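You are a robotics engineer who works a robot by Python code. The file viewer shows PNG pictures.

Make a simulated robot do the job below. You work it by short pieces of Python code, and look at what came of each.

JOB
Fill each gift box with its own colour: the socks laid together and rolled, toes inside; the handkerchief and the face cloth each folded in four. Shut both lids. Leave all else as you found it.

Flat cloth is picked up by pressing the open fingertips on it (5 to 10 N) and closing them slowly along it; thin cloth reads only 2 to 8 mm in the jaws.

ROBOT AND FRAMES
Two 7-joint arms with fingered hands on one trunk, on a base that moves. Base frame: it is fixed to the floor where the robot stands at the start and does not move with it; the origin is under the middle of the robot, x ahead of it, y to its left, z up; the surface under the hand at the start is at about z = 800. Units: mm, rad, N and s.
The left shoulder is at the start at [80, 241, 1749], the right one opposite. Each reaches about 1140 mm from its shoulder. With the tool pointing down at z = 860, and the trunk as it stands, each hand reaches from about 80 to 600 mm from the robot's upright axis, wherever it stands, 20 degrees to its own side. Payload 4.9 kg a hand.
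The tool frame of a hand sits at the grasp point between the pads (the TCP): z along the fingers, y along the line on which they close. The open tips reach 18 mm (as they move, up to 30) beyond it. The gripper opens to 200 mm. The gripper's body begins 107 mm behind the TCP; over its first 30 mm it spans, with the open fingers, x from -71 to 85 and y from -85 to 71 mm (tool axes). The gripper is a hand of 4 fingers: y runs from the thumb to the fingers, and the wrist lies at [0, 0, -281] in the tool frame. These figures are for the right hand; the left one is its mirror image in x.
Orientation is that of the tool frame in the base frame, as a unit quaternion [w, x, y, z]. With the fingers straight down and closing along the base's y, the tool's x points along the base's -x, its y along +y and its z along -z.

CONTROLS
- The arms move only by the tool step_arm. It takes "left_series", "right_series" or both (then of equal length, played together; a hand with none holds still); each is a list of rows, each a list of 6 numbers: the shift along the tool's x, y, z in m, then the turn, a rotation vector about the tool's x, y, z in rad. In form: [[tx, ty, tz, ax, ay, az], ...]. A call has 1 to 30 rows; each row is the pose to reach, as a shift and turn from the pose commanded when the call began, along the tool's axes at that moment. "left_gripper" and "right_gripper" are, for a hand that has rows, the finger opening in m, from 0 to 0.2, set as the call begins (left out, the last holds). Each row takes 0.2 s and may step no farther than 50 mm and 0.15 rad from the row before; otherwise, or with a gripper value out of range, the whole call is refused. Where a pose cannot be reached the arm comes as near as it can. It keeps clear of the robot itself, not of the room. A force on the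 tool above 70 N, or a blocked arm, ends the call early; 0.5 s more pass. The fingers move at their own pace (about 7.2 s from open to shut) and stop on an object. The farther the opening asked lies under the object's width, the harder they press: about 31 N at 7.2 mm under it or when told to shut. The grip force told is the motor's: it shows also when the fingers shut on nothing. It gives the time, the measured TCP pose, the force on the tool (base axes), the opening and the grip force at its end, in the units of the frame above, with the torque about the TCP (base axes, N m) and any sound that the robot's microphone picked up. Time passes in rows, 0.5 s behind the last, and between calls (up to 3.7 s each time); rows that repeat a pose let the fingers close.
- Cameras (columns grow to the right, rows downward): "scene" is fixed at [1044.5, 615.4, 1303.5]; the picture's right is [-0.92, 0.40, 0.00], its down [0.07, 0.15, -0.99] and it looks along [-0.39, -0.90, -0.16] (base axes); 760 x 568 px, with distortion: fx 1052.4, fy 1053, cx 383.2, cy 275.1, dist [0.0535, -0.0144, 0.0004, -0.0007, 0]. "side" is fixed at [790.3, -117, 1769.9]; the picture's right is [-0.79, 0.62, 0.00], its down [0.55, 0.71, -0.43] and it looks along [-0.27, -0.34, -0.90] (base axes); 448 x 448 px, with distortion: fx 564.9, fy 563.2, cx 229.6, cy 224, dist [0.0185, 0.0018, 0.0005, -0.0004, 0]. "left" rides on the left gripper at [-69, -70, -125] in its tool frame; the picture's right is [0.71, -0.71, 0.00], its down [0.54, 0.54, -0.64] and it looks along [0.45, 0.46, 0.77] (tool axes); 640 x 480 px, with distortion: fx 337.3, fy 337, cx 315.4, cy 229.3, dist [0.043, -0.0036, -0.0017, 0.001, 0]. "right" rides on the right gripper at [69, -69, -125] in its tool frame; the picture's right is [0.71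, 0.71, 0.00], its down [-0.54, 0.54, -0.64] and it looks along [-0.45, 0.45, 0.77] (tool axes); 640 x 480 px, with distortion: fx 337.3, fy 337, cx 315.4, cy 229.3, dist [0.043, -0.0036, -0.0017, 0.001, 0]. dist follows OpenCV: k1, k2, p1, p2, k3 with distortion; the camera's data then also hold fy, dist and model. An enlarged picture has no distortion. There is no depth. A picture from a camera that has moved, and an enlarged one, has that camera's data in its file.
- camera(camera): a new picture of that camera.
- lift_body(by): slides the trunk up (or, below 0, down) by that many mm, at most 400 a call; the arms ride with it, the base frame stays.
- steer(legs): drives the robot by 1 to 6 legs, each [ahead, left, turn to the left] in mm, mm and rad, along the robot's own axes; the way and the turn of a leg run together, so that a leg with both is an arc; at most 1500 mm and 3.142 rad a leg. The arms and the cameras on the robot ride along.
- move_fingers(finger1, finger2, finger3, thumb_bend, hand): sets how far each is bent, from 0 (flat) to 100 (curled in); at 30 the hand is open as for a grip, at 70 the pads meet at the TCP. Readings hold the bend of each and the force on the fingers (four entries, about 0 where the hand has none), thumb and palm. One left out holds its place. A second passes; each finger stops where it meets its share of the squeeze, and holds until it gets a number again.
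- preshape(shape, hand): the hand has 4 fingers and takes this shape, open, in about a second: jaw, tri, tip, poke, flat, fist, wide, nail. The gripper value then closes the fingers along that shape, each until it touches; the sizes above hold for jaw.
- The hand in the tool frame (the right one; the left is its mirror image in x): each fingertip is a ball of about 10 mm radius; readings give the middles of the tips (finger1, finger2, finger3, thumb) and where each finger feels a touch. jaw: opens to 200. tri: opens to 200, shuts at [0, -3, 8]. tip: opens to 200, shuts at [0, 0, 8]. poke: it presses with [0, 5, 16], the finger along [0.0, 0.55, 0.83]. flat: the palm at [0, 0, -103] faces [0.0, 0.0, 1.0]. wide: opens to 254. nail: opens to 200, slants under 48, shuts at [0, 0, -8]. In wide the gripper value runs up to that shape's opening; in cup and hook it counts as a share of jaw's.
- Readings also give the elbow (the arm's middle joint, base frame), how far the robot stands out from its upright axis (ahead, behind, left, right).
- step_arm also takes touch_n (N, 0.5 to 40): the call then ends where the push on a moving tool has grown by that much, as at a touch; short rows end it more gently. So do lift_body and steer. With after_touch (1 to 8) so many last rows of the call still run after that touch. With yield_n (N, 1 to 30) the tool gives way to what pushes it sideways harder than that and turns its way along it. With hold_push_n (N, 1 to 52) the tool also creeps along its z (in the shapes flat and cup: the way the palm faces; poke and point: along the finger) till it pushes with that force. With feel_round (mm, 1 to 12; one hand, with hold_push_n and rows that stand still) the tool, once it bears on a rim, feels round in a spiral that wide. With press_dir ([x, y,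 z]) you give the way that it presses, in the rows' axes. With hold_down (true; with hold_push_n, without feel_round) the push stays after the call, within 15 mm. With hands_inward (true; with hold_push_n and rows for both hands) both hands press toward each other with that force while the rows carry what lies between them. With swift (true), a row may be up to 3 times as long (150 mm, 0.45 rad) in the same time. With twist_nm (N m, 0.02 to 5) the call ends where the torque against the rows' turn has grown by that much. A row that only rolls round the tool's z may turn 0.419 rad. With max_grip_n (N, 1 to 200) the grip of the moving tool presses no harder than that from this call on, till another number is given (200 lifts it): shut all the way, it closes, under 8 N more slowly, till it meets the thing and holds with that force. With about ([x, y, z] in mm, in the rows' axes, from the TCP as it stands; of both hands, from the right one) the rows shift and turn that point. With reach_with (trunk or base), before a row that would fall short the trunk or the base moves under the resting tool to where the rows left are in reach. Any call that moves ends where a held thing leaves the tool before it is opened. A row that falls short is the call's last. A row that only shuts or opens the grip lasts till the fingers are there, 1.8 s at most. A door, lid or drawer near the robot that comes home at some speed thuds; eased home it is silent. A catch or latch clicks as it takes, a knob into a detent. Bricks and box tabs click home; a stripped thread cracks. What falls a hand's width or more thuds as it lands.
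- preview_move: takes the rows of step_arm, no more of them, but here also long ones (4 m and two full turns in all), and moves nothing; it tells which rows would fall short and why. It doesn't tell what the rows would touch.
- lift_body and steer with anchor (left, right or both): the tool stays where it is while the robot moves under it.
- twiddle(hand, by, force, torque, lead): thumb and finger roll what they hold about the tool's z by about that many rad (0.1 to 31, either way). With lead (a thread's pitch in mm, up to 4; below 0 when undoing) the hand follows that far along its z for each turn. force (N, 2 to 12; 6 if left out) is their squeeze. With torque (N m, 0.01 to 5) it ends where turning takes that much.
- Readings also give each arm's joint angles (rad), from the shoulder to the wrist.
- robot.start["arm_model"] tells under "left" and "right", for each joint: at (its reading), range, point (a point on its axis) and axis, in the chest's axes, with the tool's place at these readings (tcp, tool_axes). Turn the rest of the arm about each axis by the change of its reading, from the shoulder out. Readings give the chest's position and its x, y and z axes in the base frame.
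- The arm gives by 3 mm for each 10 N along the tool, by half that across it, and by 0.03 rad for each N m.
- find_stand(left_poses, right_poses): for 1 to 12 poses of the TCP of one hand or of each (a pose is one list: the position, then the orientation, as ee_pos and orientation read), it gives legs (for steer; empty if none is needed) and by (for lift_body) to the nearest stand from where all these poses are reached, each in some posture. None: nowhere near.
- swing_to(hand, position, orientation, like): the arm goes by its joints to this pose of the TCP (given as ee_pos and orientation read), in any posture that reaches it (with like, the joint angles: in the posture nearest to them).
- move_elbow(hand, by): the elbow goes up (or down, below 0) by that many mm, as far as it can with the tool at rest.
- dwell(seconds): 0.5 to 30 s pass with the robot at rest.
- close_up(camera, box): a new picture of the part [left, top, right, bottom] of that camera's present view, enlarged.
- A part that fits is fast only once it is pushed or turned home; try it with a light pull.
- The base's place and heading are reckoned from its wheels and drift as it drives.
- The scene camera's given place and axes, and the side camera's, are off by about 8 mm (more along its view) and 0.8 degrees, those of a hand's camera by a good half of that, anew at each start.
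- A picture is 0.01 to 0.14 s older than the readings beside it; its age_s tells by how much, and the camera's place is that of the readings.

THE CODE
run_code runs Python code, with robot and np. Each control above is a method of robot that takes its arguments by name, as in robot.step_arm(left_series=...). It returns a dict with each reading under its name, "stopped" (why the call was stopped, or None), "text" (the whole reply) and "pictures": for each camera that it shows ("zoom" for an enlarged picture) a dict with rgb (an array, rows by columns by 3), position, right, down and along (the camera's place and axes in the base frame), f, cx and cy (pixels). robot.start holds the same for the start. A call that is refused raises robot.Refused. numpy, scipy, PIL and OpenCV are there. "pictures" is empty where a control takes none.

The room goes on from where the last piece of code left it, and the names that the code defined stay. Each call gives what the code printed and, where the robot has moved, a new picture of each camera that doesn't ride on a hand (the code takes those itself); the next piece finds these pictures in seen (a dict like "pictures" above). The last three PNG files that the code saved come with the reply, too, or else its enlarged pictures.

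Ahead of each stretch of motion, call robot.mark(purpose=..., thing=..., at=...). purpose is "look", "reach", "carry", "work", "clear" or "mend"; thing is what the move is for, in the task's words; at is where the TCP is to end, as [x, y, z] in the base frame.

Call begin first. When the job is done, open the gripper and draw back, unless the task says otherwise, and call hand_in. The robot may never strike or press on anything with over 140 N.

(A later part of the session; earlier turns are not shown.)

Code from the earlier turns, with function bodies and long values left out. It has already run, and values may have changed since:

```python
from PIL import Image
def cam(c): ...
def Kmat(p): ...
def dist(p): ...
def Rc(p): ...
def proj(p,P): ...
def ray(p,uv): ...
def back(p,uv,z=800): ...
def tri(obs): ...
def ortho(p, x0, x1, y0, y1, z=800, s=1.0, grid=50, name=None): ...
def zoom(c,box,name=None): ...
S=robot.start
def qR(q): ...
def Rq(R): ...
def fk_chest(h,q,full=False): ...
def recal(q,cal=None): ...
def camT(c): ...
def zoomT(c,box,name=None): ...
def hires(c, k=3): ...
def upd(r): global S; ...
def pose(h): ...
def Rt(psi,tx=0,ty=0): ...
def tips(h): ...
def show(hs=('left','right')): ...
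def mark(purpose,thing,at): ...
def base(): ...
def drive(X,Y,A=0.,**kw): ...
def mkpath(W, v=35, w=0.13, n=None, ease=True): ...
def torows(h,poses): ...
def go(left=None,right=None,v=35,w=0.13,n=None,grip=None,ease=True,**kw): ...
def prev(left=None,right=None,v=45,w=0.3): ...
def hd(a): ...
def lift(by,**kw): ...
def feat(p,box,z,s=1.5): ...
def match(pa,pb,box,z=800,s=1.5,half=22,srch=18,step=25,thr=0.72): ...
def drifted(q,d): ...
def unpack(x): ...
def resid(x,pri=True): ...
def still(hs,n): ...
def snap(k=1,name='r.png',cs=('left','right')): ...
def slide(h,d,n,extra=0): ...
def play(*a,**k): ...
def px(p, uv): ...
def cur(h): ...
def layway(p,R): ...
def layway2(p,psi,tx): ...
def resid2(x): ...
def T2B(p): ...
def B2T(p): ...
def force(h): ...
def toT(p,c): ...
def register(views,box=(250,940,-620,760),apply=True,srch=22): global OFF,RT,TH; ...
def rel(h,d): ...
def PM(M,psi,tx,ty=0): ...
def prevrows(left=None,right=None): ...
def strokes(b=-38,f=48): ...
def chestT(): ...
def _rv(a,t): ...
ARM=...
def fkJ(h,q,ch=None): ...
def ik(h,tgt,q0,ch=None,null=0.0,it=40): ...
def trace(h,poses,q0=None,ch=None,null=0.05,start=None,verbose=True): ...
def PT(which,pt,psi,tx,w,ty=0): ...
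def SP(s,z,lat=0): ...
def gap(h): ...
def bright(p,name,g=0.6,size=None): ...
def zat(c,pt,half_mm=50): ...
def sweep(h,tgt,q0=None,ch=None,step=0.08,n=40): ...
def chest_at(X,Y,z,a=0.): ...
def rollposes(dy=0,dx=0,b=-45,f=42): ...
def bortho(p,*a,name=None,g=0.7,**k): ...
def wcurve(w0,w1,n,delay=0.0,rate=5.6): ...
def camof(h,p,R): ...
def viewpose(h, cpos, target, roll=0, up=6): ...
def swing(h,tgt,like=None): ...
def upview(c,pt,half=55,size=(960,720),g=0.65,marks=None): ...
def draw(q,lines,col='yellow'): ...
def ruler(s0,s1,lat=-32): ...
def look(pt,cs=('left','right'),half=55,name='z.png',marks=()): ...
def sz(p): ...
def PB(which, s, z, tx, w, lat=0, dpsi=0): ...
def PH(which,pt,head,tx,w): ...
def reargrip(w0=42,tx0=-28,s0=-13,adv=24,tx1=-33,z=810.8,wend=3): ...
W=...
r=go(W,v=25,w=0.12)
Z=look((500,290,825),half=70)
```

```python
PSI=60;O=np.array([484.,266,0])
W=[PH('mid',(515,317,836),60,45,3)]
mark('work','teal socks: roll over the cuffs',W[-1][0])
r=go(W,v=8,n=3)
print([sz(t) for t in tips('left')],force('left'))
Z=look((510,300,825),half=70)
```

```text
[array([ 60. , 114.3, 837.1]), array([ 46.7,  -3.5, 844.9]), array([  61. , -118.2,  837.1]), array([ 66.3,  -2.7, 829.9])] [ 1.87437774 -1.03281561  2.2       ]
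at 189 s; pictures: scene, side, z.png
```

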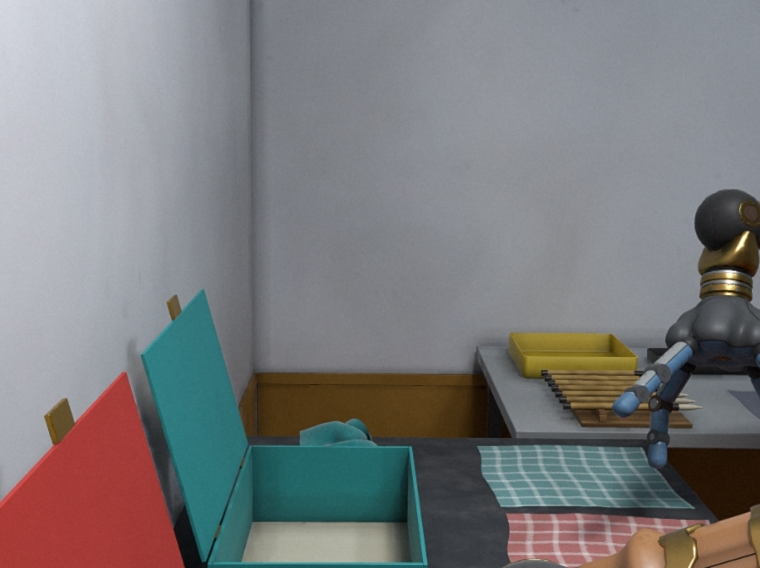

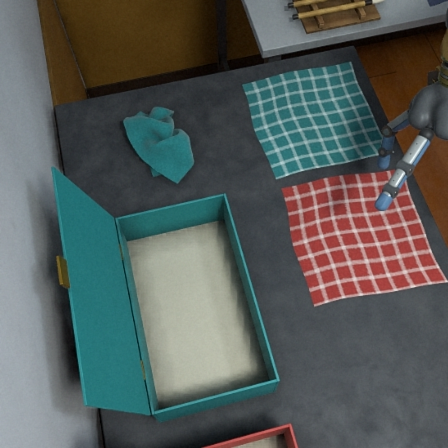

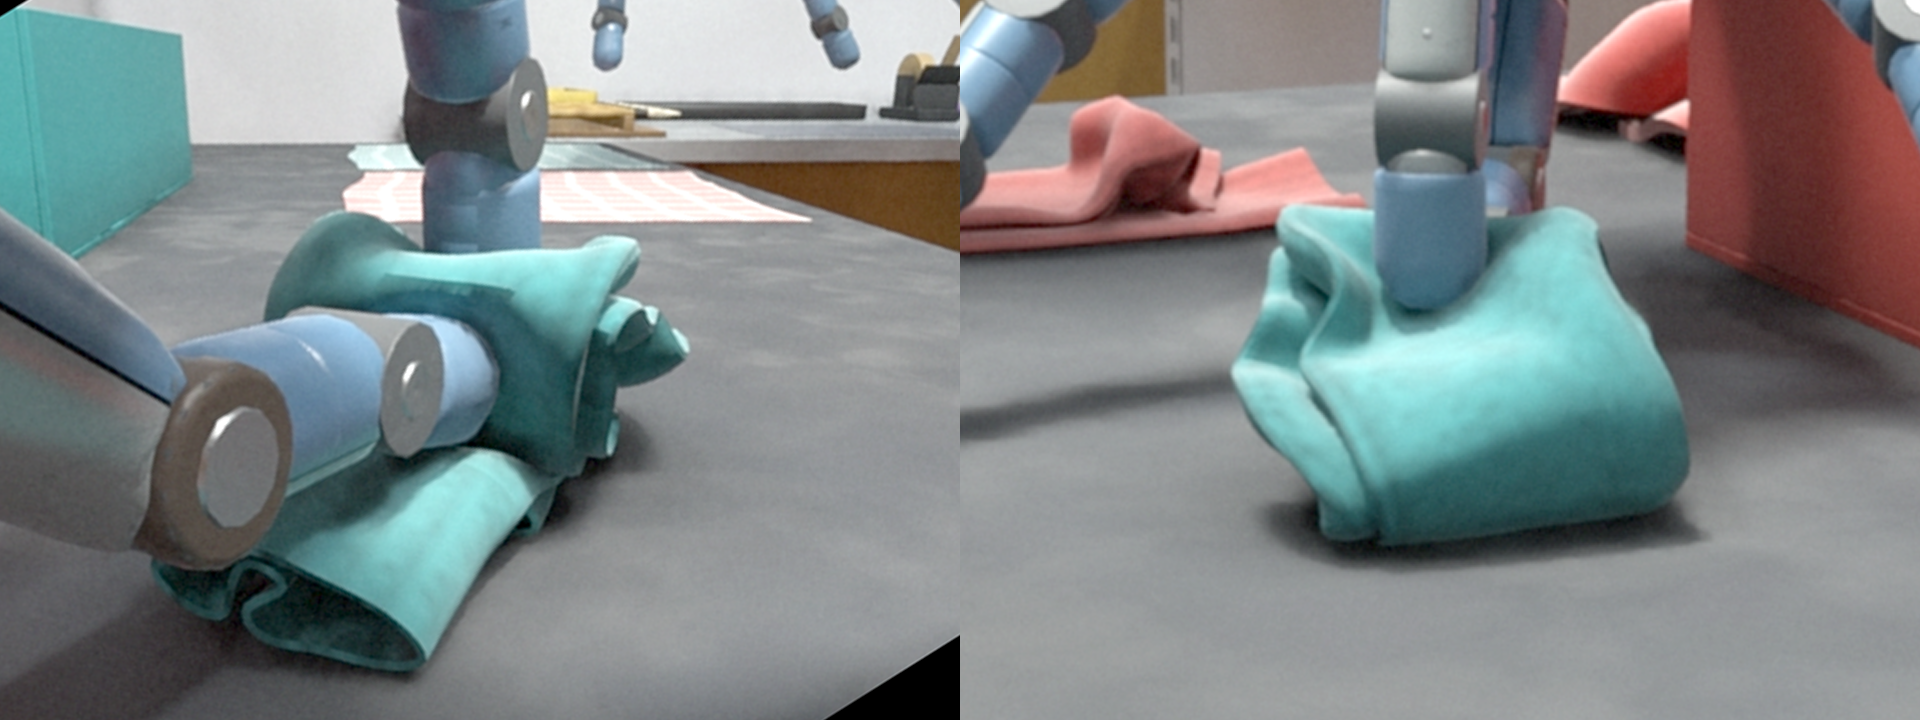

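```python
rows=[]
for i in range(8):
    f=(i+1)/8;w=min(32,5+5.0*(i+1))
    rows.append(PB('back',49+14*f,845-8*f,45-35*f,w,lat=-2))
mark('clear','teal socks: let go of the roll',rows[-1][0])
r=play({'left':rows},grip={'left':32})
print([sz(t) for t in tips('left')],force('left'))
Z=look((515,310,825),half=70)
```

```text
[array([ 93.2, 142.6, 853.6]), array([ 62.8,  -3.1, 838.3]), array([  93.1, -152.2,  856.9]), array([115.1,  -2.9, 828.6])] [ 0.01486435  1.20821316 -1.1       ]
at 192 s; pictures: scene, side, z.png
```

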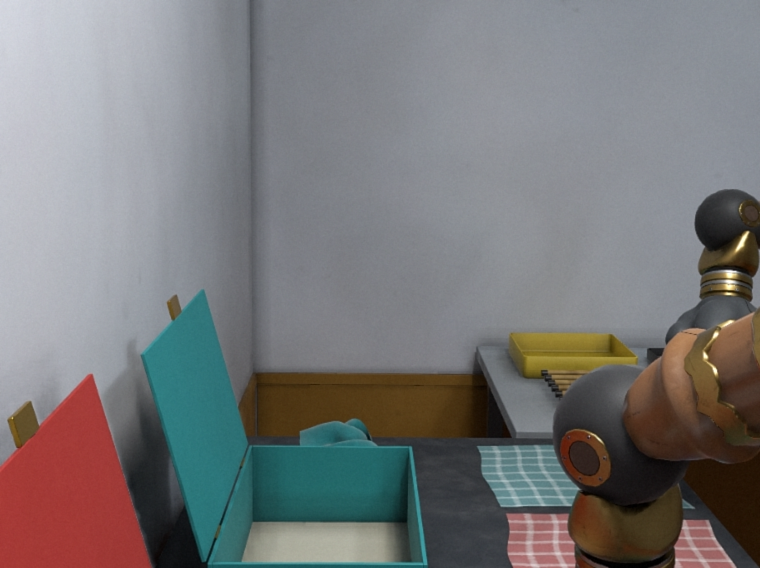

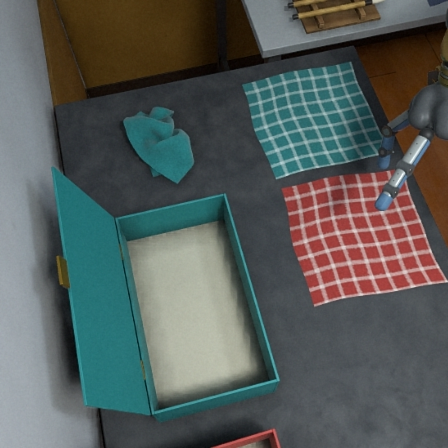

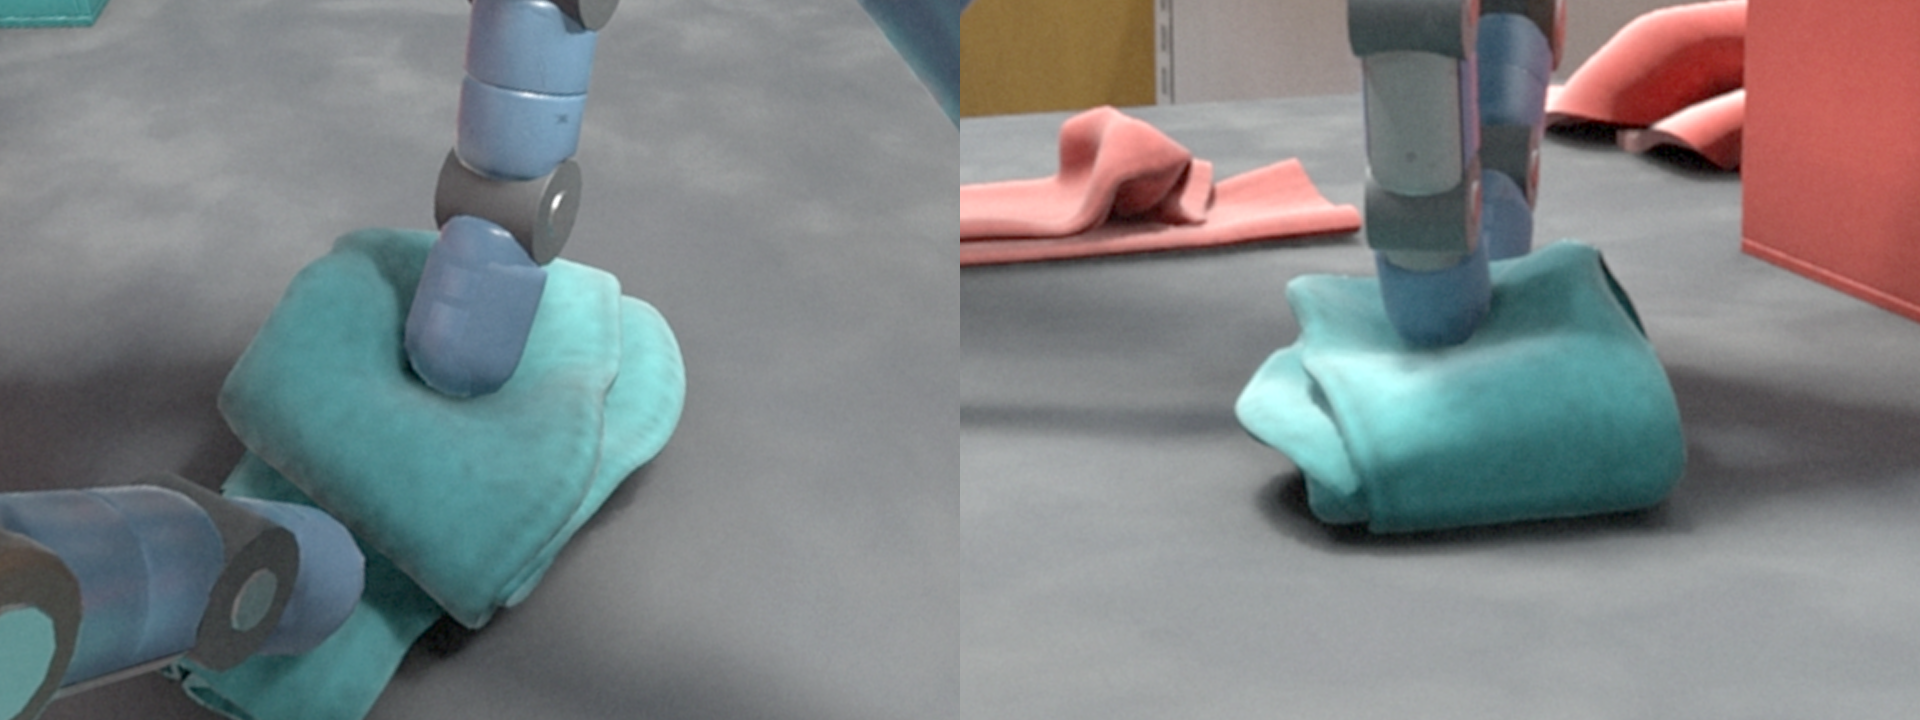

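```python
W=[PB('mid',84,858,6,32,lat=6),PB('mid',68,905,0,32,lat=6)]
mark('clear','teal socks: lift off the roll',W[-1][0])
r=go(W,v=20,grip={'left':60})
show(['left'])
P=snap(3)
Z=look((515,320,820),half=70)
```

```text
t 193.7 stopped None
left [513.  327.5 913.1] psi -120.0 z [-0.  0. -1.] F [-1.7  0.   1.3] w 59.8 gf 0.0 ff [0.0, 0.1, 0.0, 0.0, 0.0, 0.0]
   tips [[-145.4, -0.2, -13.0], [0.2, 39.5, 7.7], [146.4, 0.3, -13.0], [0.0, -39.5, 7.8]] q [0.789, 1.456, -2.143, 1.822, 1.283, -1.058, -0.953] el [ 327.  632. 1409.]
at 194 s; pictures: scene, side, r.png, z.png
```

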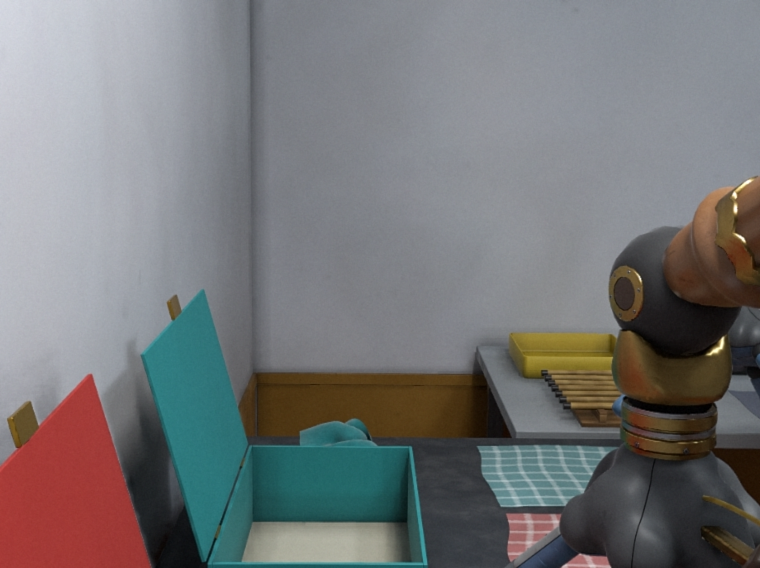

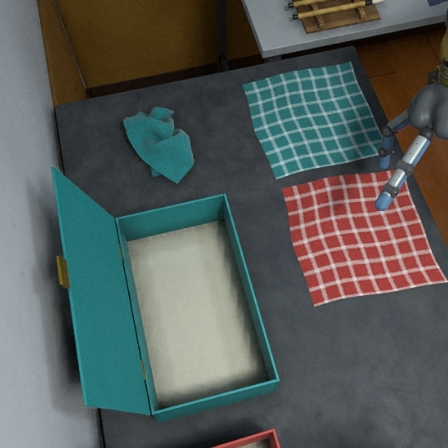

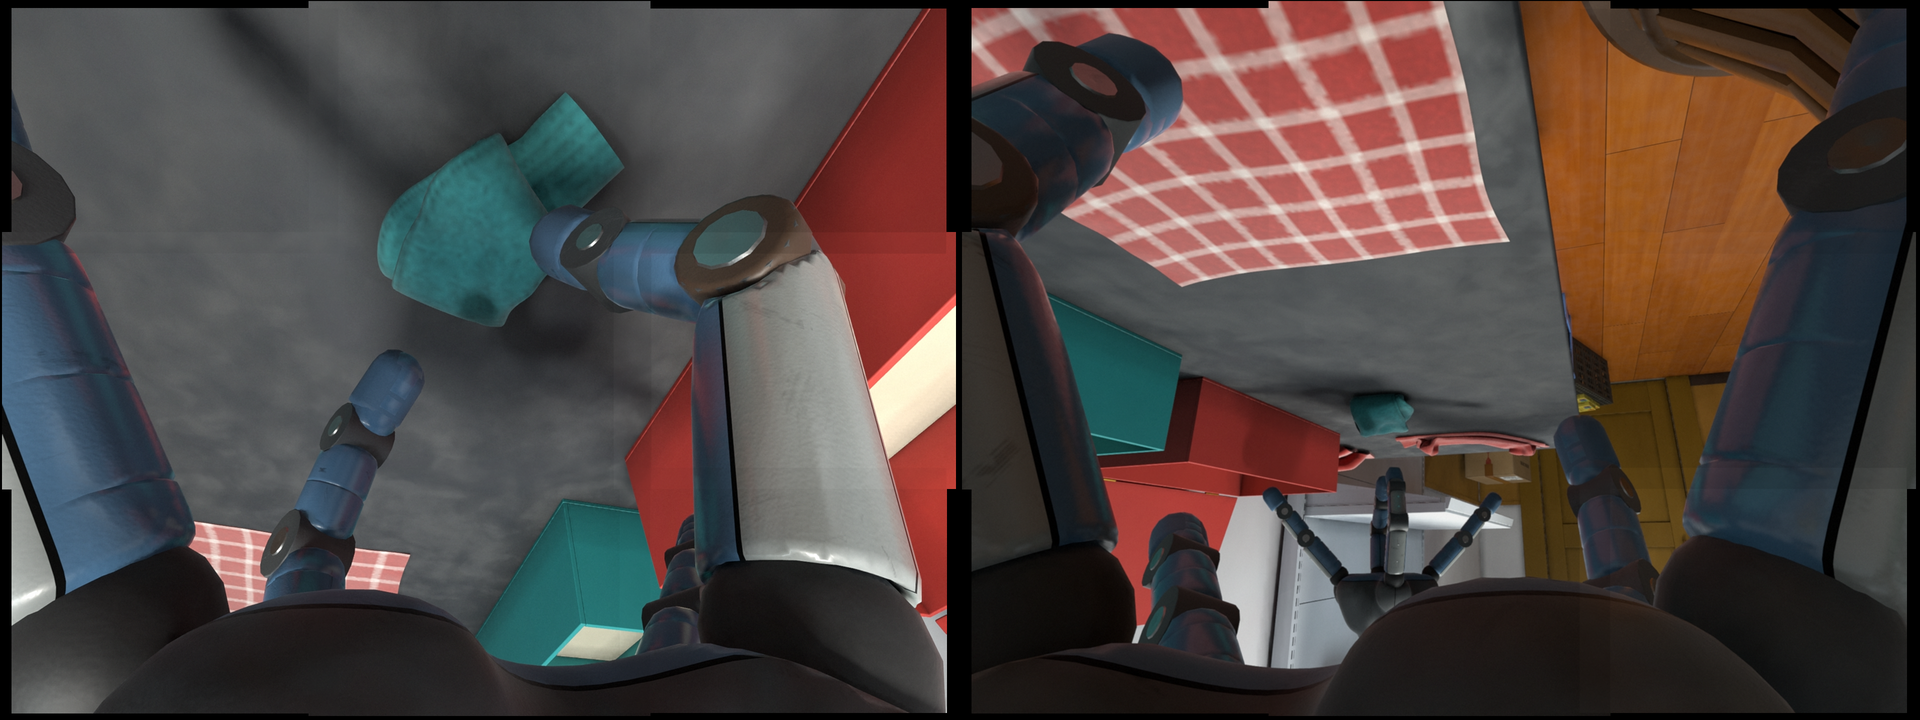

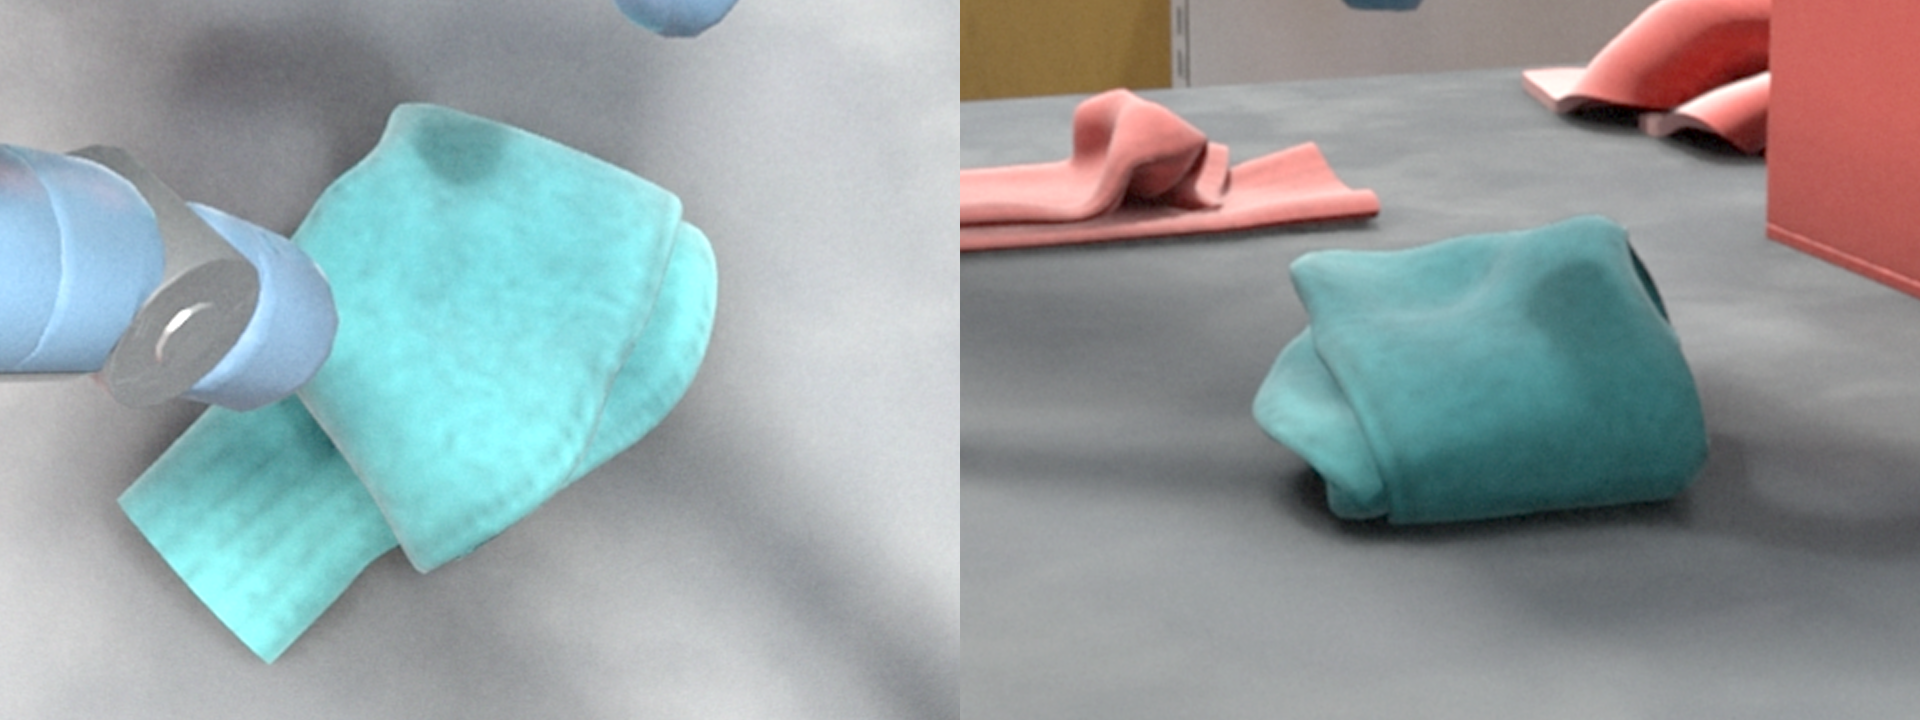

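```python
L,R_=Z['left'],Z['right']
print('front top corner (-X side)',tri([(L,(425,570)),(R_,(332,265))]))
for uv,z in [((120,500),803),((268,662),803),((400,105),825),((678,205),812),((716,270),815),((425,570),835),((300,395),835),((305,225),840)]: print(uv,back(L,uv,z).round(1),sz(back(L,uv,z)[0]))
a=bortho(P['left'],420,720,130,480,z=800,s=2,grid=50)
b=bortho(P['left'],420,720,130,480,z=825,s=2,grid=50)
Image.fromarray(np.hstack([a,b])).save('o.png')
sd=camT('side');print('red rim corner',back(sd,(274,431),894),back(sd,(290,427),894))
```

```text
front top corner (-X side) (array([507.3, 368.6, 830.7]), array([6., 6.]))
(120, 500) [[578.8 359.1 803. ]] [128.  -35.6 803. ]
(268, 662) [[540.3 382.6 803. ]] [129.1   9.6 803. ]
(400, 105) [[545.4 267.9 825. ]] [ 32.3 -52.2 825. ]
(678, 205) [[483.8 269.6 812. ]] [  3.   2. 812.]
(716, 270) [[473.4 285.6 815. ]] [ 11.7  19.  815. ]
(425, 570) [[512.6 367.9 835. ]] [102.5  26.2 835. ]
(300, 395) [[542.7 342.  835. ]] [ 95.2 -12.9 835. ]
(305, 225) [[551.1 310.3 840. ]] [ 71.9 -36.  840. ]
red rim corner [[683.88908299 153.70348663 894.        ]] [[659.48160493 153.66220006 894.        ]]
at 194 s; pictures: o.png
```

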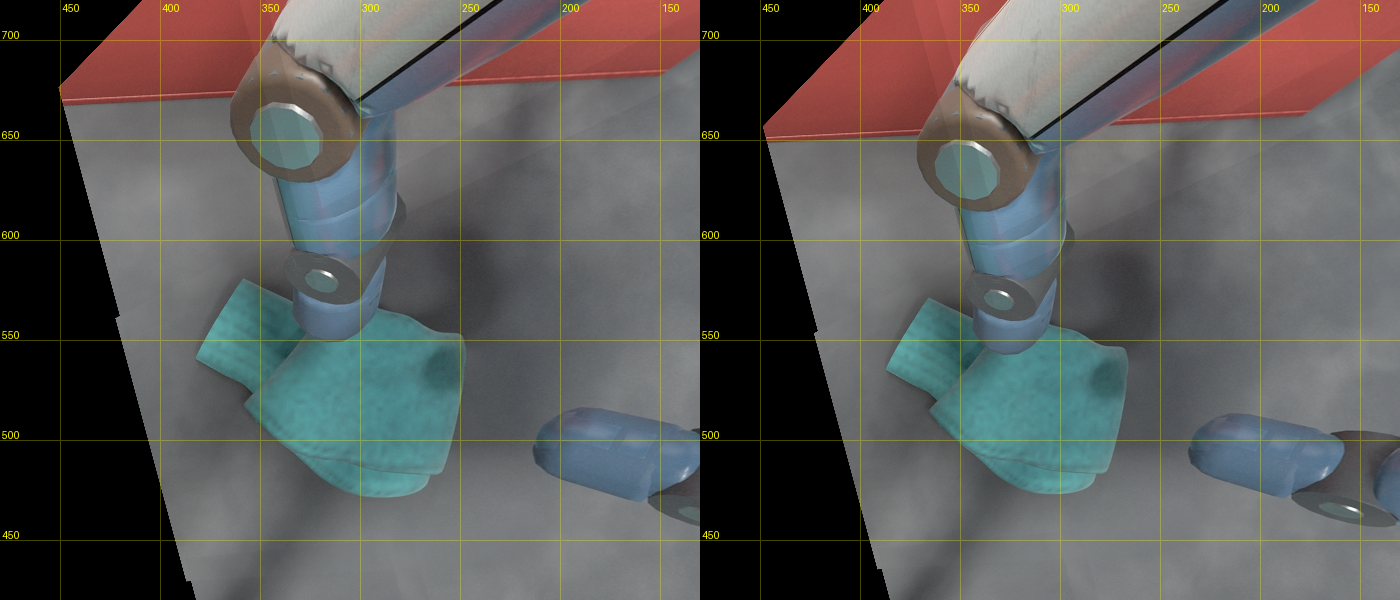

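```python
print([k for k in S.keys() if 'left' in k or not k.startswith('right')])
print({k:S[k] for k in S if 'bend' in k or 'stands' in k or 'chest' in k})
print(ARM['right']['lim'].T.round(2));print(ARM['left']['lim'].T.round(2))
pk=PM((522,318,812),58,0)
WR=[PM((400,-20,950),95,-15),PM((490,220,930),68,-5),PM((522,318,880),58,0),pk,PM((522,318,900),58,0),PM((620,170,960),52,0),PM((745,10,960),45,-12),PM((750,5,825),45,-12)]
_=trace('right',WR)
```

```text
['stopped', 'text', 'time_s', 'left_ee_pos', 'left_orientation', 'left_wrist_force', 'left_torque', 'left_grip_width', 'left_finger_force', 'left_shape', 'left_bend', 'left_finger forces', 'left_fingertips', 'left_joint angles', 'left_elbow', 'trunk travel left (down, up)', 'robot x, y, heading', 'stands out', 'chest position', 'chest axes', 'pictures', 'arm_model', "left joints allow a turn about the tool's z of", 'left_mean force', 'left_touch']
{'left_bend': [0.0, 58.0, 0.0, 58.0], 'right_bend': [0.0, 36.0, 0.0, 37.0], 'stands out': [740.0, 300.0, 620.0, 630.0], 'chest position': [-33.4, 126.6, 1483.3], 'chest axes': [[0.9166, -0.3997, -0.0031], [0.3997, 0.9166, 0.0005], [0.0026, -0.0017, 1.0]]}
[[-1.87 -1.15 -2.57  0.03 -2.86 -2.01 -3.  ]
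 [ 1.87  2.16  2.57  2.57  2.86  2.01  3.  ]]
[[-1.87 -1.15 -2.57  0.03 -2.86 -2.01 -3.  ]
 [ 1.87  2.16  2.57  2.57  2.86  2.01  3.  ]]
0 [-1.84 -0.44  1.46  2.14  0.73 -1.89 -0.94] mg 0.03 j1 e 0.000 el [  82. -304. 1077.]
1 [-2.86 -0.86  1.67  1.64  0.85 -1.6   0.09] mg -0.99 j1 e 0.000 el [ 332. -190. 1194.]
2 [-3.24 -0.99  1.69  1.16  0.99 -1.45  0.25] mg -1.37 j1 e 0.000 el [ 364.  -58. 1243.]
3 [-3.3  -0.95  1.66  1.    0.99 -1.31  0.19] mg -1.43 j1 e 0.000 el [ 349.  -37. 1227.]
4 [-3.22 -1.02  1.69  1.2   1.01 -1.47  0.27] mg -1.35 j1 e 0.000 el [ 371.  -63. 1252.]
5 [-2.94 -1.07  1.72  1.3   1.05 -1.56  0.16] mg -1.07 j1 e 0.000 el [ 388. -173. 1273.]
6 [-2.68 -1.07  1.75  1.2   1.06 -1.33 -0.08] mg -0.82 j1 e 0.000 el [ 366. -273. 1275.]
7 [-2.8  -0.98  1.7   0.88  1.08 -1.09 -0.22] mg -0.93 j1 e 0.000 el [ 361. -222. 1240.]
at 194 s; pictures: none, as the robot has not moved
```

```python
qm=np.array(S['left_joint angles'])*[-1,1,-1,1,-1,1,-1]
for t in [cur('right'),WR[0],WR[1]]:
    q,mg,e,pts=ik('right',t,qm,null=0.05,it=80);print(q.round(2),mg.min().round(2),round(e,4),pts[3].round())
_=trace('right',WR[2:],q0=q)
```

```text
[-0.45  1.41  2.36  2.23 -0.98 -1.58  2.22] 0.21 0.0 [ 400.   28. 1385.]
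[-0.68  1.86  2.56  2.14 -1.23 -0.86  3.14] -0.14 0.0 [ 349.  123. 1577.]
[-1.21  1.66  2.3   1.64 -1.5  -0.84  4.64] -1.63 0.0 [ 180.  273. 1493.]
0 [-1.24  1.38  2.08  1.16 -1.59 -1.03  5.3 ] mg -2.30 j7 e 0.000 el [ 169.  265. 1380.]
1 [-1.19  1.25  2.05  1.   -1.54 -1.    5.38] mg -2.38 j7 e 0.000 el [ 182.  240. 1325.]
2 [-1.27  1.39  2.03  1.2  -1.55 -1.08  5.29] mg -2.29 j7 e 0.000 el [ 159.  270. 1383.]
3 [-1.05  1.45  1.96  1.3  -1.55 -1.16  5.11] mg -2.11 j7 e 0.000 el [ 244.  230. 1414.]
4 [-0.66  1.52  2.1   1.2  -1.49 -1.01  4.86] mg -1.86 j7 e 0.000 el [ 367.  111. 1439.]
5 [-0.53  1.31  2.18  0.88 -1.5  -0.87  4.96] mg -1.96 j7 e 0.000 el [ 378.   49. 1345.]
at 194 s; pictures: none, as the robot has not moved
```

```python
def allik(h,t,ch=None,N=60,seed=0):
    rng=np.random.default_rng(seed);lim=ARM[h]['lim'];out=[]
    for i in range(N):
        q,mg,e,pts=ik(h,t,rng.uniform(lim[:,0],lim[:,1]),ch,null=0.05,it=60)
        q=(q+np.pi)%(2*np.pi)-np.pi;q,mg,e,pts=ik(h,t,q,ch,null=0.05,it=40)
        if e<2e-3 and mg.min()>0 and not any(np.abs(q-o[0]).max()<.35 for o in out): out.append((q,mg.min(),pts[3]))
    out.sort(key=lambda a:-a[1])
    for o in out[:8]: print('  ',o[0].round(2),'mg %.2f'%o[1],'el',o[2].round())
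    return out
print(chestT()[0]);print(ARM['right']['ax'].round(2),ARM['left']['ax'].round(2))
for t in [cur('right'),pk,WR[-1],PM((420,-300,815),90,0)]:
    print(t[0].round());allik('right',t)
print('left');_=allik('left',cur('left'))
```

```text
[ -83.07766307  100.09015271 1483.3       ]
Traceback (most recent call last):
  File "code75", line 10, in <module>
    print(chestT()[0]);print(ARM['right']['ax'].round(2),ARM['left']['ax'].round(2))
                             ^^^^^^^^^^^^^^^^^^^^^^^^
AttributeError: 'list' object has no attribute 'round'. Did you mean: 'count'?
at 194 s; pictures: none, as the robot has not moved
```

```python
print(np.round(ARM['right']['ax'],2),np.round(ARM['left']['ax'],2),np.round(ARM['right']['at'],2),np.round(ARM['left']['at'],2))
for t in [cur('right'),pk,WR[-1],PM((420,-300,815),90,0)]:
    print(t[0].round());allik('right',t,N=30)
print('left');_=allik('left',cur('left'),N=30)
```

```text
[[ 0.   -0.   -1.  ]
 [ 0.86 -0.51  0.  ]
 [-0.31 -0.53 -0.79]
 [ 0.04 -0.84  0.54]
 [ 0.97  0.16  0.19]
 [ 0.17 -0.99  0.  ]
 [ 0.   -0.   -1.  ]] [[-0.    0.    1.  ]
 [-0.99 -0.12 -0.  ]
 [-0.09  0.75  0.65]
 [-0.06 -0.66  0.75]
 [-0.99 -0.06 -0.13]
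 [ 0.06 -1.    0.01]
 [-0.    0.    1.  ]] [-1.03 -0.66  1.09  2.14  0.58 -1.76 -1.4 ] [-1.45  0.86  1.44  1.61 -0.86 -1.7   1.51]
[ 316. -181.  925.]
   [-1.07 -0.79  1.01  2.23  1.05 -1.41 -1.75] mg 0.34 el [-120. -419. 1155.]
   [-0.56  1.29  2.29  2.23  2.25  1.72 -0.82] mg 0.28 el [ 367.   65. 1334.]
   [ 1.63  1.31 -2.29  2.23 -1.96  0.79  1.72] mg 0.23 el [-1.000e+00 -5.620e+02  1.343e+03]
   [-0.48 -0.36  0.8   2.23 -2.35  1.86  1.06] mg 0.15 el [-110. -223. 1056.]
   [-0.69  1.14  2.22  2.23 -0.78 -1.88  2.46] mg 0.13 el [ 317.   94. 1272.]
[522. 318. 820.]
   [-1.2   1.24  2.03  1.   -1.52 -1.01 -0.9 ] mg 0.53 el [ 180.  239. 1321.]
   [-0.9   0.61  0.38  1.   -0.21 -1.57 -0.42] mg 0.43 el [ 184.   81. 1140.]
   [-0.61  0.6  -0.19  1.    0.11 -1.58 -0.24] mg 0.42 el [ 222.   33. 1136.]
   [-1.11  0.7   0.84  1.    2.64  1.52  2.56] mg 0.22 el [ 159.  127. 1159.]
   [-0.23  1.27 -2.08  1.   -1.57  0.98 -2.84] mg 0.16 el [ 394.   -3. 1331.]
   [-0.16  1.05 -1.68  1.   -1.97  1.22 -2.89] mg 0.11 el [ 368.  -34. 1258.]
[749.   4. 833.]
   [-0.62  1.01  1.51  0.88 -0.89 -1.18 -1.18] mg 0.83 el [ 328.   51. 1249.]
   [-0.06  0.67 -0.17  0.88  0.23 -1.37 -0.61] mg 0.63 el [ 303. -111. 1159.]
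   [-0.34  0.7   0.45  0.88 -0.13 -1.38 -0.8 ] mg 0.62 el [ 297.  -48. 1164.]
   [-0.61  0.98  1.43  0.88  2.33  1.21  1.99] mg 0.53 el [ 322.   45. 1237.]
   [-0.54  1.28  2.11  0.88 -1.43 -0.91 -1.31] mg 0.46 el [ 373.   53. 1336.]
   [ 0.17  0.74 -0.7   0.88 -2.6   1.31  2.7 ] mg 0.26 el [ 318. -163. 1174.]
   [-0.55  0.83  1.04  0.88  2.62  1.31  2.13] mg 0.24 el [ 305.   12. 1197.]
   [ 0.2   1.37 -2.35  0.88  2.02 -0.65 -0.21] mg 0.22 el [ 424. -192. 1368.]
[ 420. -300.  823.]
   [-0.57  1.21  2.18  1.82  2.13  1.13  0.08] mg 0.38 el [ 355.   59. 1302.]
   [ 1.52  0.87 -1.96  1.82 -2.35  1.45  2.06] mg 0.34 el [  48. -465. 1183.]
   [-0.86  0.72  1.88  1.82 -0.68 -1.56 -2.67] mg 0.33 el [ 210.   56. 1140.]
   [-1.54 -0.71  1.27  1.82  0.67 -1.57 -1.21] mg 0.33 el [  25. -420. 1138.]
   [-1.47 -0.56  1.35  1.82 -2.59  1.66  1.79] mg 0.27 el [  11. -368. 1100.]
   [-1.03  0.1   1.48  1.82 -0.1  -1.83 -2.05] mg 0.18 el [  54. -115. 1039.]
   [-1.4  -0.08  1.7   1.82  0.09 -1.83 -1.85] mg 0.18 el [  27. -184. 1039.]
   [ 0.51  0.01 -0.14  1.82  0.   -1.83 -1.93] mg 0.18 el [  37. -154. 1037.]
left
   [ 0.83  1.37 -2.07  1.81 -1.91  1.15  2.15] mg 0.50 el [ 312.  642. 1375.]
   [-0.82  1.5   2.19  1.81  1.82  1.   -0.04] mg 0.38 el [ 320.   44. 1427.]
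   [-1.09  0.73  1.57  1.81 -0.75 -1.75 -2.75] mg 0.26 el [ 168.  100. 1151.]
   [-1.09  0.71  1.55  1.81  2.41  1.76  0.41] mg 0.24 el [ 165.  108. 1144.]
   [ 0.92  0.44 -1.23  1.81 -2.7   1.93  1.49] mg 0.07 el [ 144.  480. 1082.]
   [-0.93  0.38  1.12  1.81  2.77  1.96  0.74] mg 0.05 el [ 130.  225. 1073.]
at 194 s; pictures: none, as the robot has not moved
```

```python
W=[PM((440,490,925),-90,0),PM((359,659,890),-61,0)]
_=trace('left',W)
r=prev(W,None)
if 'every row' in r['text']:
    mark('reach','red socks: toes',W[-1][0])
    r=go(W,v=42,grip={'left':50})
show(['left'])
q,mg,e,pts=ik('right',PM((520,316,900),57,0),[-0.2,1.27,-2.08,1.2,1.57,-0.98,0.3],null=0.05,it=80);print(q.round(2),mg.min(),e,pts[3])
_=trace('right',WR[3:],q0=q)
Z=look((355,665,810),half=70)
```

```text
0 [ 1.22  1.44 -2.13  1.98  1.2  -1.13 -0.69] mg 0.44 j3 e 0.000 el [ 177.  748. 1404.]
1 [ 1.57  1.42 -2.17  1.89  1.19 -1.07 -0.6 ] mg 0.30 j1 e 0.000 el [  26.  785. 1392.]
every row is in reach
left fingertips at the last pose, as now bent (base frame): [[452.0, 446.0, 912.0], [601.0, 421.0, 891.0], [742.0, 473.0, 912.0], [593.0, 499.0, 891.0]]
t 196.9 stopped None
left [360.2 658.6 899.2] psi -61.1 z [-0. -0. -1.] F [-1.3 -0.5 -1.2] w 49.3 gf 0.1 ff [0.0, 0.1, 0.1, 0.0, 0.0, 0.0]
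   tips [[-145.4, -0.2, -13.0], [0.1, 34.0, 8.2], [147.6, -0.1, -14.5], [-0.7, -35.6, 8.5]] q [1.494, 1.524, -2.264, 1.89, 1.264, -0.939, -0.555] el [  56.  783. 1436.]
[-0.12  1.35 -1.97  1.21  1.49 -1.12  0.41] 0.5971420647639125 7.13707539337823e-07 [ 416.54876295  -41.96899602 1370.92586752]
0 [-0.19  1.19 -1.94  1.    1.43 -1.07  0.29] mg 0.63 j3 e 0.000 el [ 387.  -16. 1305.]
1 [-0.11  1.29 -1.88  1.2   1.41 -1.19  0.37] mg 0.69 j3 e 0.000 el [ 411.  -48. 1349.]
2 [ 0.18  1.37 -1.84  1.29  1.44 -1.25  0.26] mg 0.72 j3 e 0.000 el [ 428. -172. 1383.]
3 [ 0.45  1.32 -1.78  1.2   1.41 -1.08  0.01] mg 0.78 j3 e 0.000 el [ 397. -285. 1365.]
4 [ 0.33  1.13 -1.77  0.87  1.38 -0.94 -0.17] mg 0.79 j3 e 0.000 el [ 384. -226. 1287.]
at 197 s; pictures: scene, side, z.png
```

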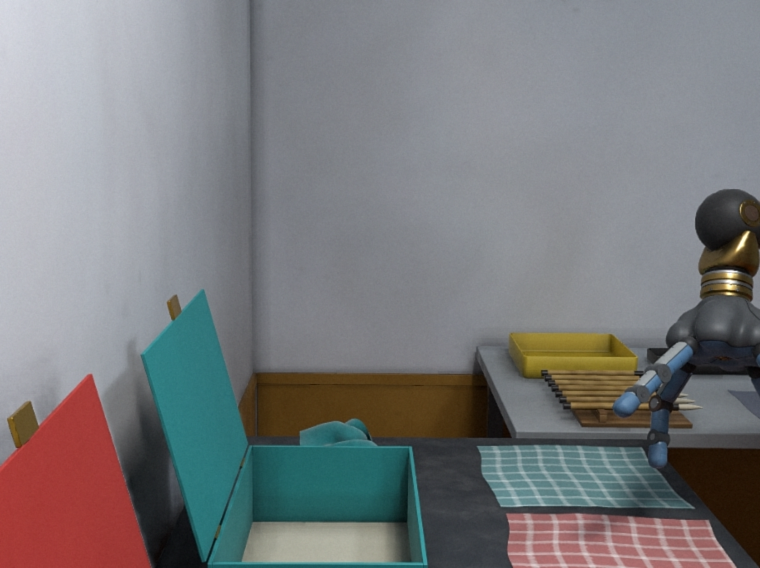

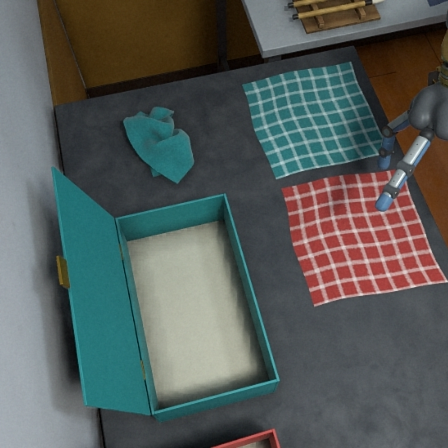

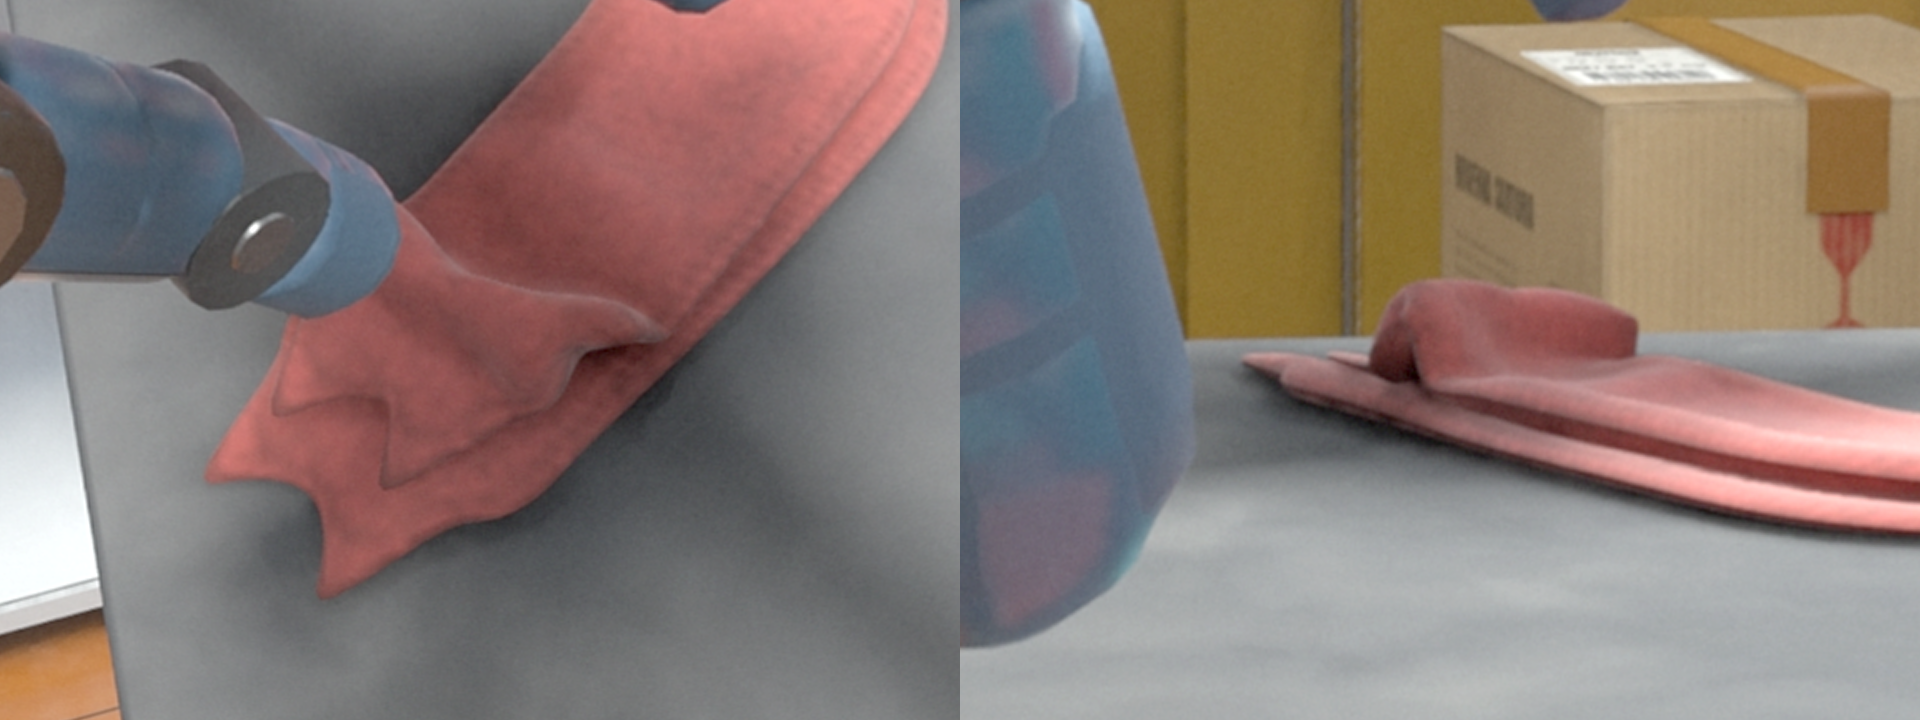

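```python
def jpath(h,q1,q0=None,n=11,ch=None):
    q0=np.array(S[h+'_joint angles'] if q0 is None else q0)
    for f in np.linspace(0,1,n):
        p,R,J,pts=fkJ(h,q0*(1-f)+np.asarray(q1)*f,ch)
        T=np.array([p+R@np.array(v) for v in [(156,0,-13),(-156,0,-13),(0,100,18),(0,-100,18)]])
        print('%.1f'%f,p.round(),'z',R[:,2].round(2),'low',T[:,2].min().round(),'maxX',T[:,0].max().round(),'el',pts[3].round())
tg=PM((490,250,930),62,0)
q,mg,e,pts=ik('right',tg,[-0.1,1.27,-1.9,1.2,1.4,-1.1,0.3],null=0.05,it=80);print(q.round(2))
jpath('right',q)
# least change along the self-motion
for k,qq,m,j,el in sweep('right',tg,q0=q,n=40)[::4]: print(k,qq.round(2),round(m,2),j,el.round())
```

```text
[ 0.09  1.33 -1.91  1.51  1.34 -1.23  0.42]
0.0 [ 312. -176.  928.] z [ 0.13  0.45 -0.88] low 879.0 maxX 443.0 el [-118. -433. 1168.]
0.1 [272.   4. 897.] z [ 0.    0.69 -0.73] low 819.0 maxX 421.0 el [-114. -344. 1102.]
0.2 [248. 181. 932.] z [-0.11  0.84 -0.52] low 838.0 maxX 403.0 el [ -85. -252. 1058.]
0.3 [ 229.  329. 1008.] z [-0.24  0.91 -0.35] low 909.0 maxX 384.0 el [ -34. -167. 1037.]
0.4 [ 206.  438. 1094.] z [-0.37  0.9  -0.25] low 995.0 maxX 356.0 el [  33.  -97. 1039.]
0.5 [ 180.  507. 1156.] z [-0.48  0.84 -0.27] low 1059.0 maxX 323.0 el [ 111.  -48. 1060.]
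0.6 [ 163.  541. 1174.] z [-0.53  0.75 -0.39] low 1080.0 maxX 301.0 el [ 193.  -22. 1098.]
0.7 [ 175.  543. 1140.] z [-0.51  0.64 -0.58] low 1056.0 maxX 315.0 el [ 270.  -20. 1151.]
0.8 [ 234.  504. 1069.] z [-0.39  0.49 -0.78] low 1004.0 maxX 382.0 el [ 338.  -41. 1214.]
0.9 [344. 411. 989.] z [-0.2   0.27 -0.94] low 949.0 maxX 496.0 el [ 391.  -80. 1287.]
1.0 [490. 250. 938.] z [ 0.  0. -1.] low 920.0 maxX 628.0 el [ 425. -132. 1366.]
-40 [-0.73  1.89 -3.24  1.51  3.4  -0.39 -0.62] -0.68 3 [ 321.  155. 1585.]
-36 [-0.66  1.9  -3.15  1.51  3.16 -0.38 -0.44] -0.58 3 [ 337.  135. 1587.]
-32 [-0.59  1.89 -3.05  1.51  2.93 -0.39 -0.26] -0.49 3 [ 352.  115. 1586.]
-28 [-0.52  1.88 -2.95  1.51  2.69 -0.41 -0.08] -0.39 3 [ 367.   92. 1582.]
-24 [-0.44  1.86 -2.84  1.51  2.46 -0.46  0.08] -0.28 3 [ 383.   67. 1575.]
-20 [-0.35  1.83 -2.72  1.51  2.23 -0.53  0.23] -0.15 3 [ 400.   37. 1563.]
-16 [-0.26  1.78 -2.57  1.51  2.02 -0.63  0.34] -0.0 3 [ 416.    2. 1543.]
-12 [-0.15  1.7  -2.41  1.51  1.83 -0.75  0.42] 0.16 3 [ 429.  -36. 1513.]
-8 [-0.06  1.6  -2.24  1.51  1.65 -0.9   0.45] 0.33 3 [ 437.  -74. 1472.]
-4 [ 0.03  1.48 -2.07  1.51  1.49 -1.06  0.45] 0.49 3 [ 436. -108. 1422.]
1 [ 0.1   1.3  -1.86  1.51  1.3  -1.27  0.41] 0.7 3 [ 421. -137. 1352.]
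5 [ 0.14  1.15 -1.7   1.51  1.15 -1.43  0.36] 0.58 6 [ 399. -147. 1295.]
9 [ 0.14  0.99 -1.53  1.51  1.   -1.57  0.28] 0.44 6 [ 370. -146. 1242.]
13 [ 0.12  0.85 -1.35  1.51  0.84 -1.69  0.18] 0.32 6 [ 337. -135. 1197.]
17 [ 0.06  0.73 -1.16  1.51  0.68 -1.79  0.08] 0.22 6 [ 303. -116. 1161.]
21 [-0.03  0.62 -0.96  1.51  0.52 -1.86 -0.03] 0.15 6 [ 271.  -92. 1135.]
25 [-0.15  0.55 -0.74  1.51  0.38 -1.91 -0.13] 0.1 6 [ 243.  -68. 1118.]
29 [-0.3   0.49 -0.51  1.51  0.25 -1.94 -0.23] 0.07 6 [ 219.  -44. 1107.]
33 [-0.46  0.46 -0.28  1.51  0.14 -1.96 -0.32] 0.05 6 [ 198.  -20. 1102.]
37 [-0.62  0.45 -0.04  1.51  0.02 -1.96 -0.41] 0.04 6 [ 179.    3. 1100.]
at 197 s; pictures: none, as the robot has not moved
```

```python
WA=[PM((420,20,950),90,-20,0),PM((490,220,935),66,-10),PM((522,318,880),57,0)]
r=prev(None,WA)
r=prev(None,WA+[PM((522,318,812),57,0)])
_=trace('right',WA,null=0)
```

```text
right hand would fall short: row 6, 7, 8, 9, 10, 11, 12, 13, 14 (row 6: joint 1 at its end (1 is at the shoulder); short by 30.0 mm and 0.07 rad; another posture of the arm reaches the last pose; with reach_with the robot looks for a place from which the rows are in reach)
right fingertips at the last pose, as now bent (base frame): [[529.0, 202.0, 899.0], [687.0, 134.0, 880.0], [688.0, -40.0, 901.0], [528.0, 30.0, 880.0]]
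right hand would fall short: row 6, 7, 8, 9, 10, 11, 12, 13, 14, 15, 16 (row 6: joint 1 at its end (1 is at the shoulder); short by 22.0 mm and 0.052 rad; another posture of the arm reaches the last pose; with reach_with the robot looks for a place from which the rows are in reach)
right fingertips at the last pose, as now bent (base frame): [[529.0, 202.0, 831.0], [687.0, 134.0, 812.0], [688.0, -40.0, 833.0], [528.0, 30.0, 812.0]]
0 [-1.92 -0.34  1.58  2.09  0.7  -1.86 -0.92] mg -0.05 j1 e 0.000 el [  82. -261. 1063.]
1 [-2.89 -0.56  1.99  1.71  0.57 -1.74 -0.11] mg -1.02 j1 e 0.000 el [ 247. -160. 1116.]
2 [-3.33 -0.78  2.12  1.16  0.65 -1.62  0.1 ] mg -1.46 j1 e 0.000 el [ 309.  -38. 1181.]
at 197 s; pictures: scene, side
```

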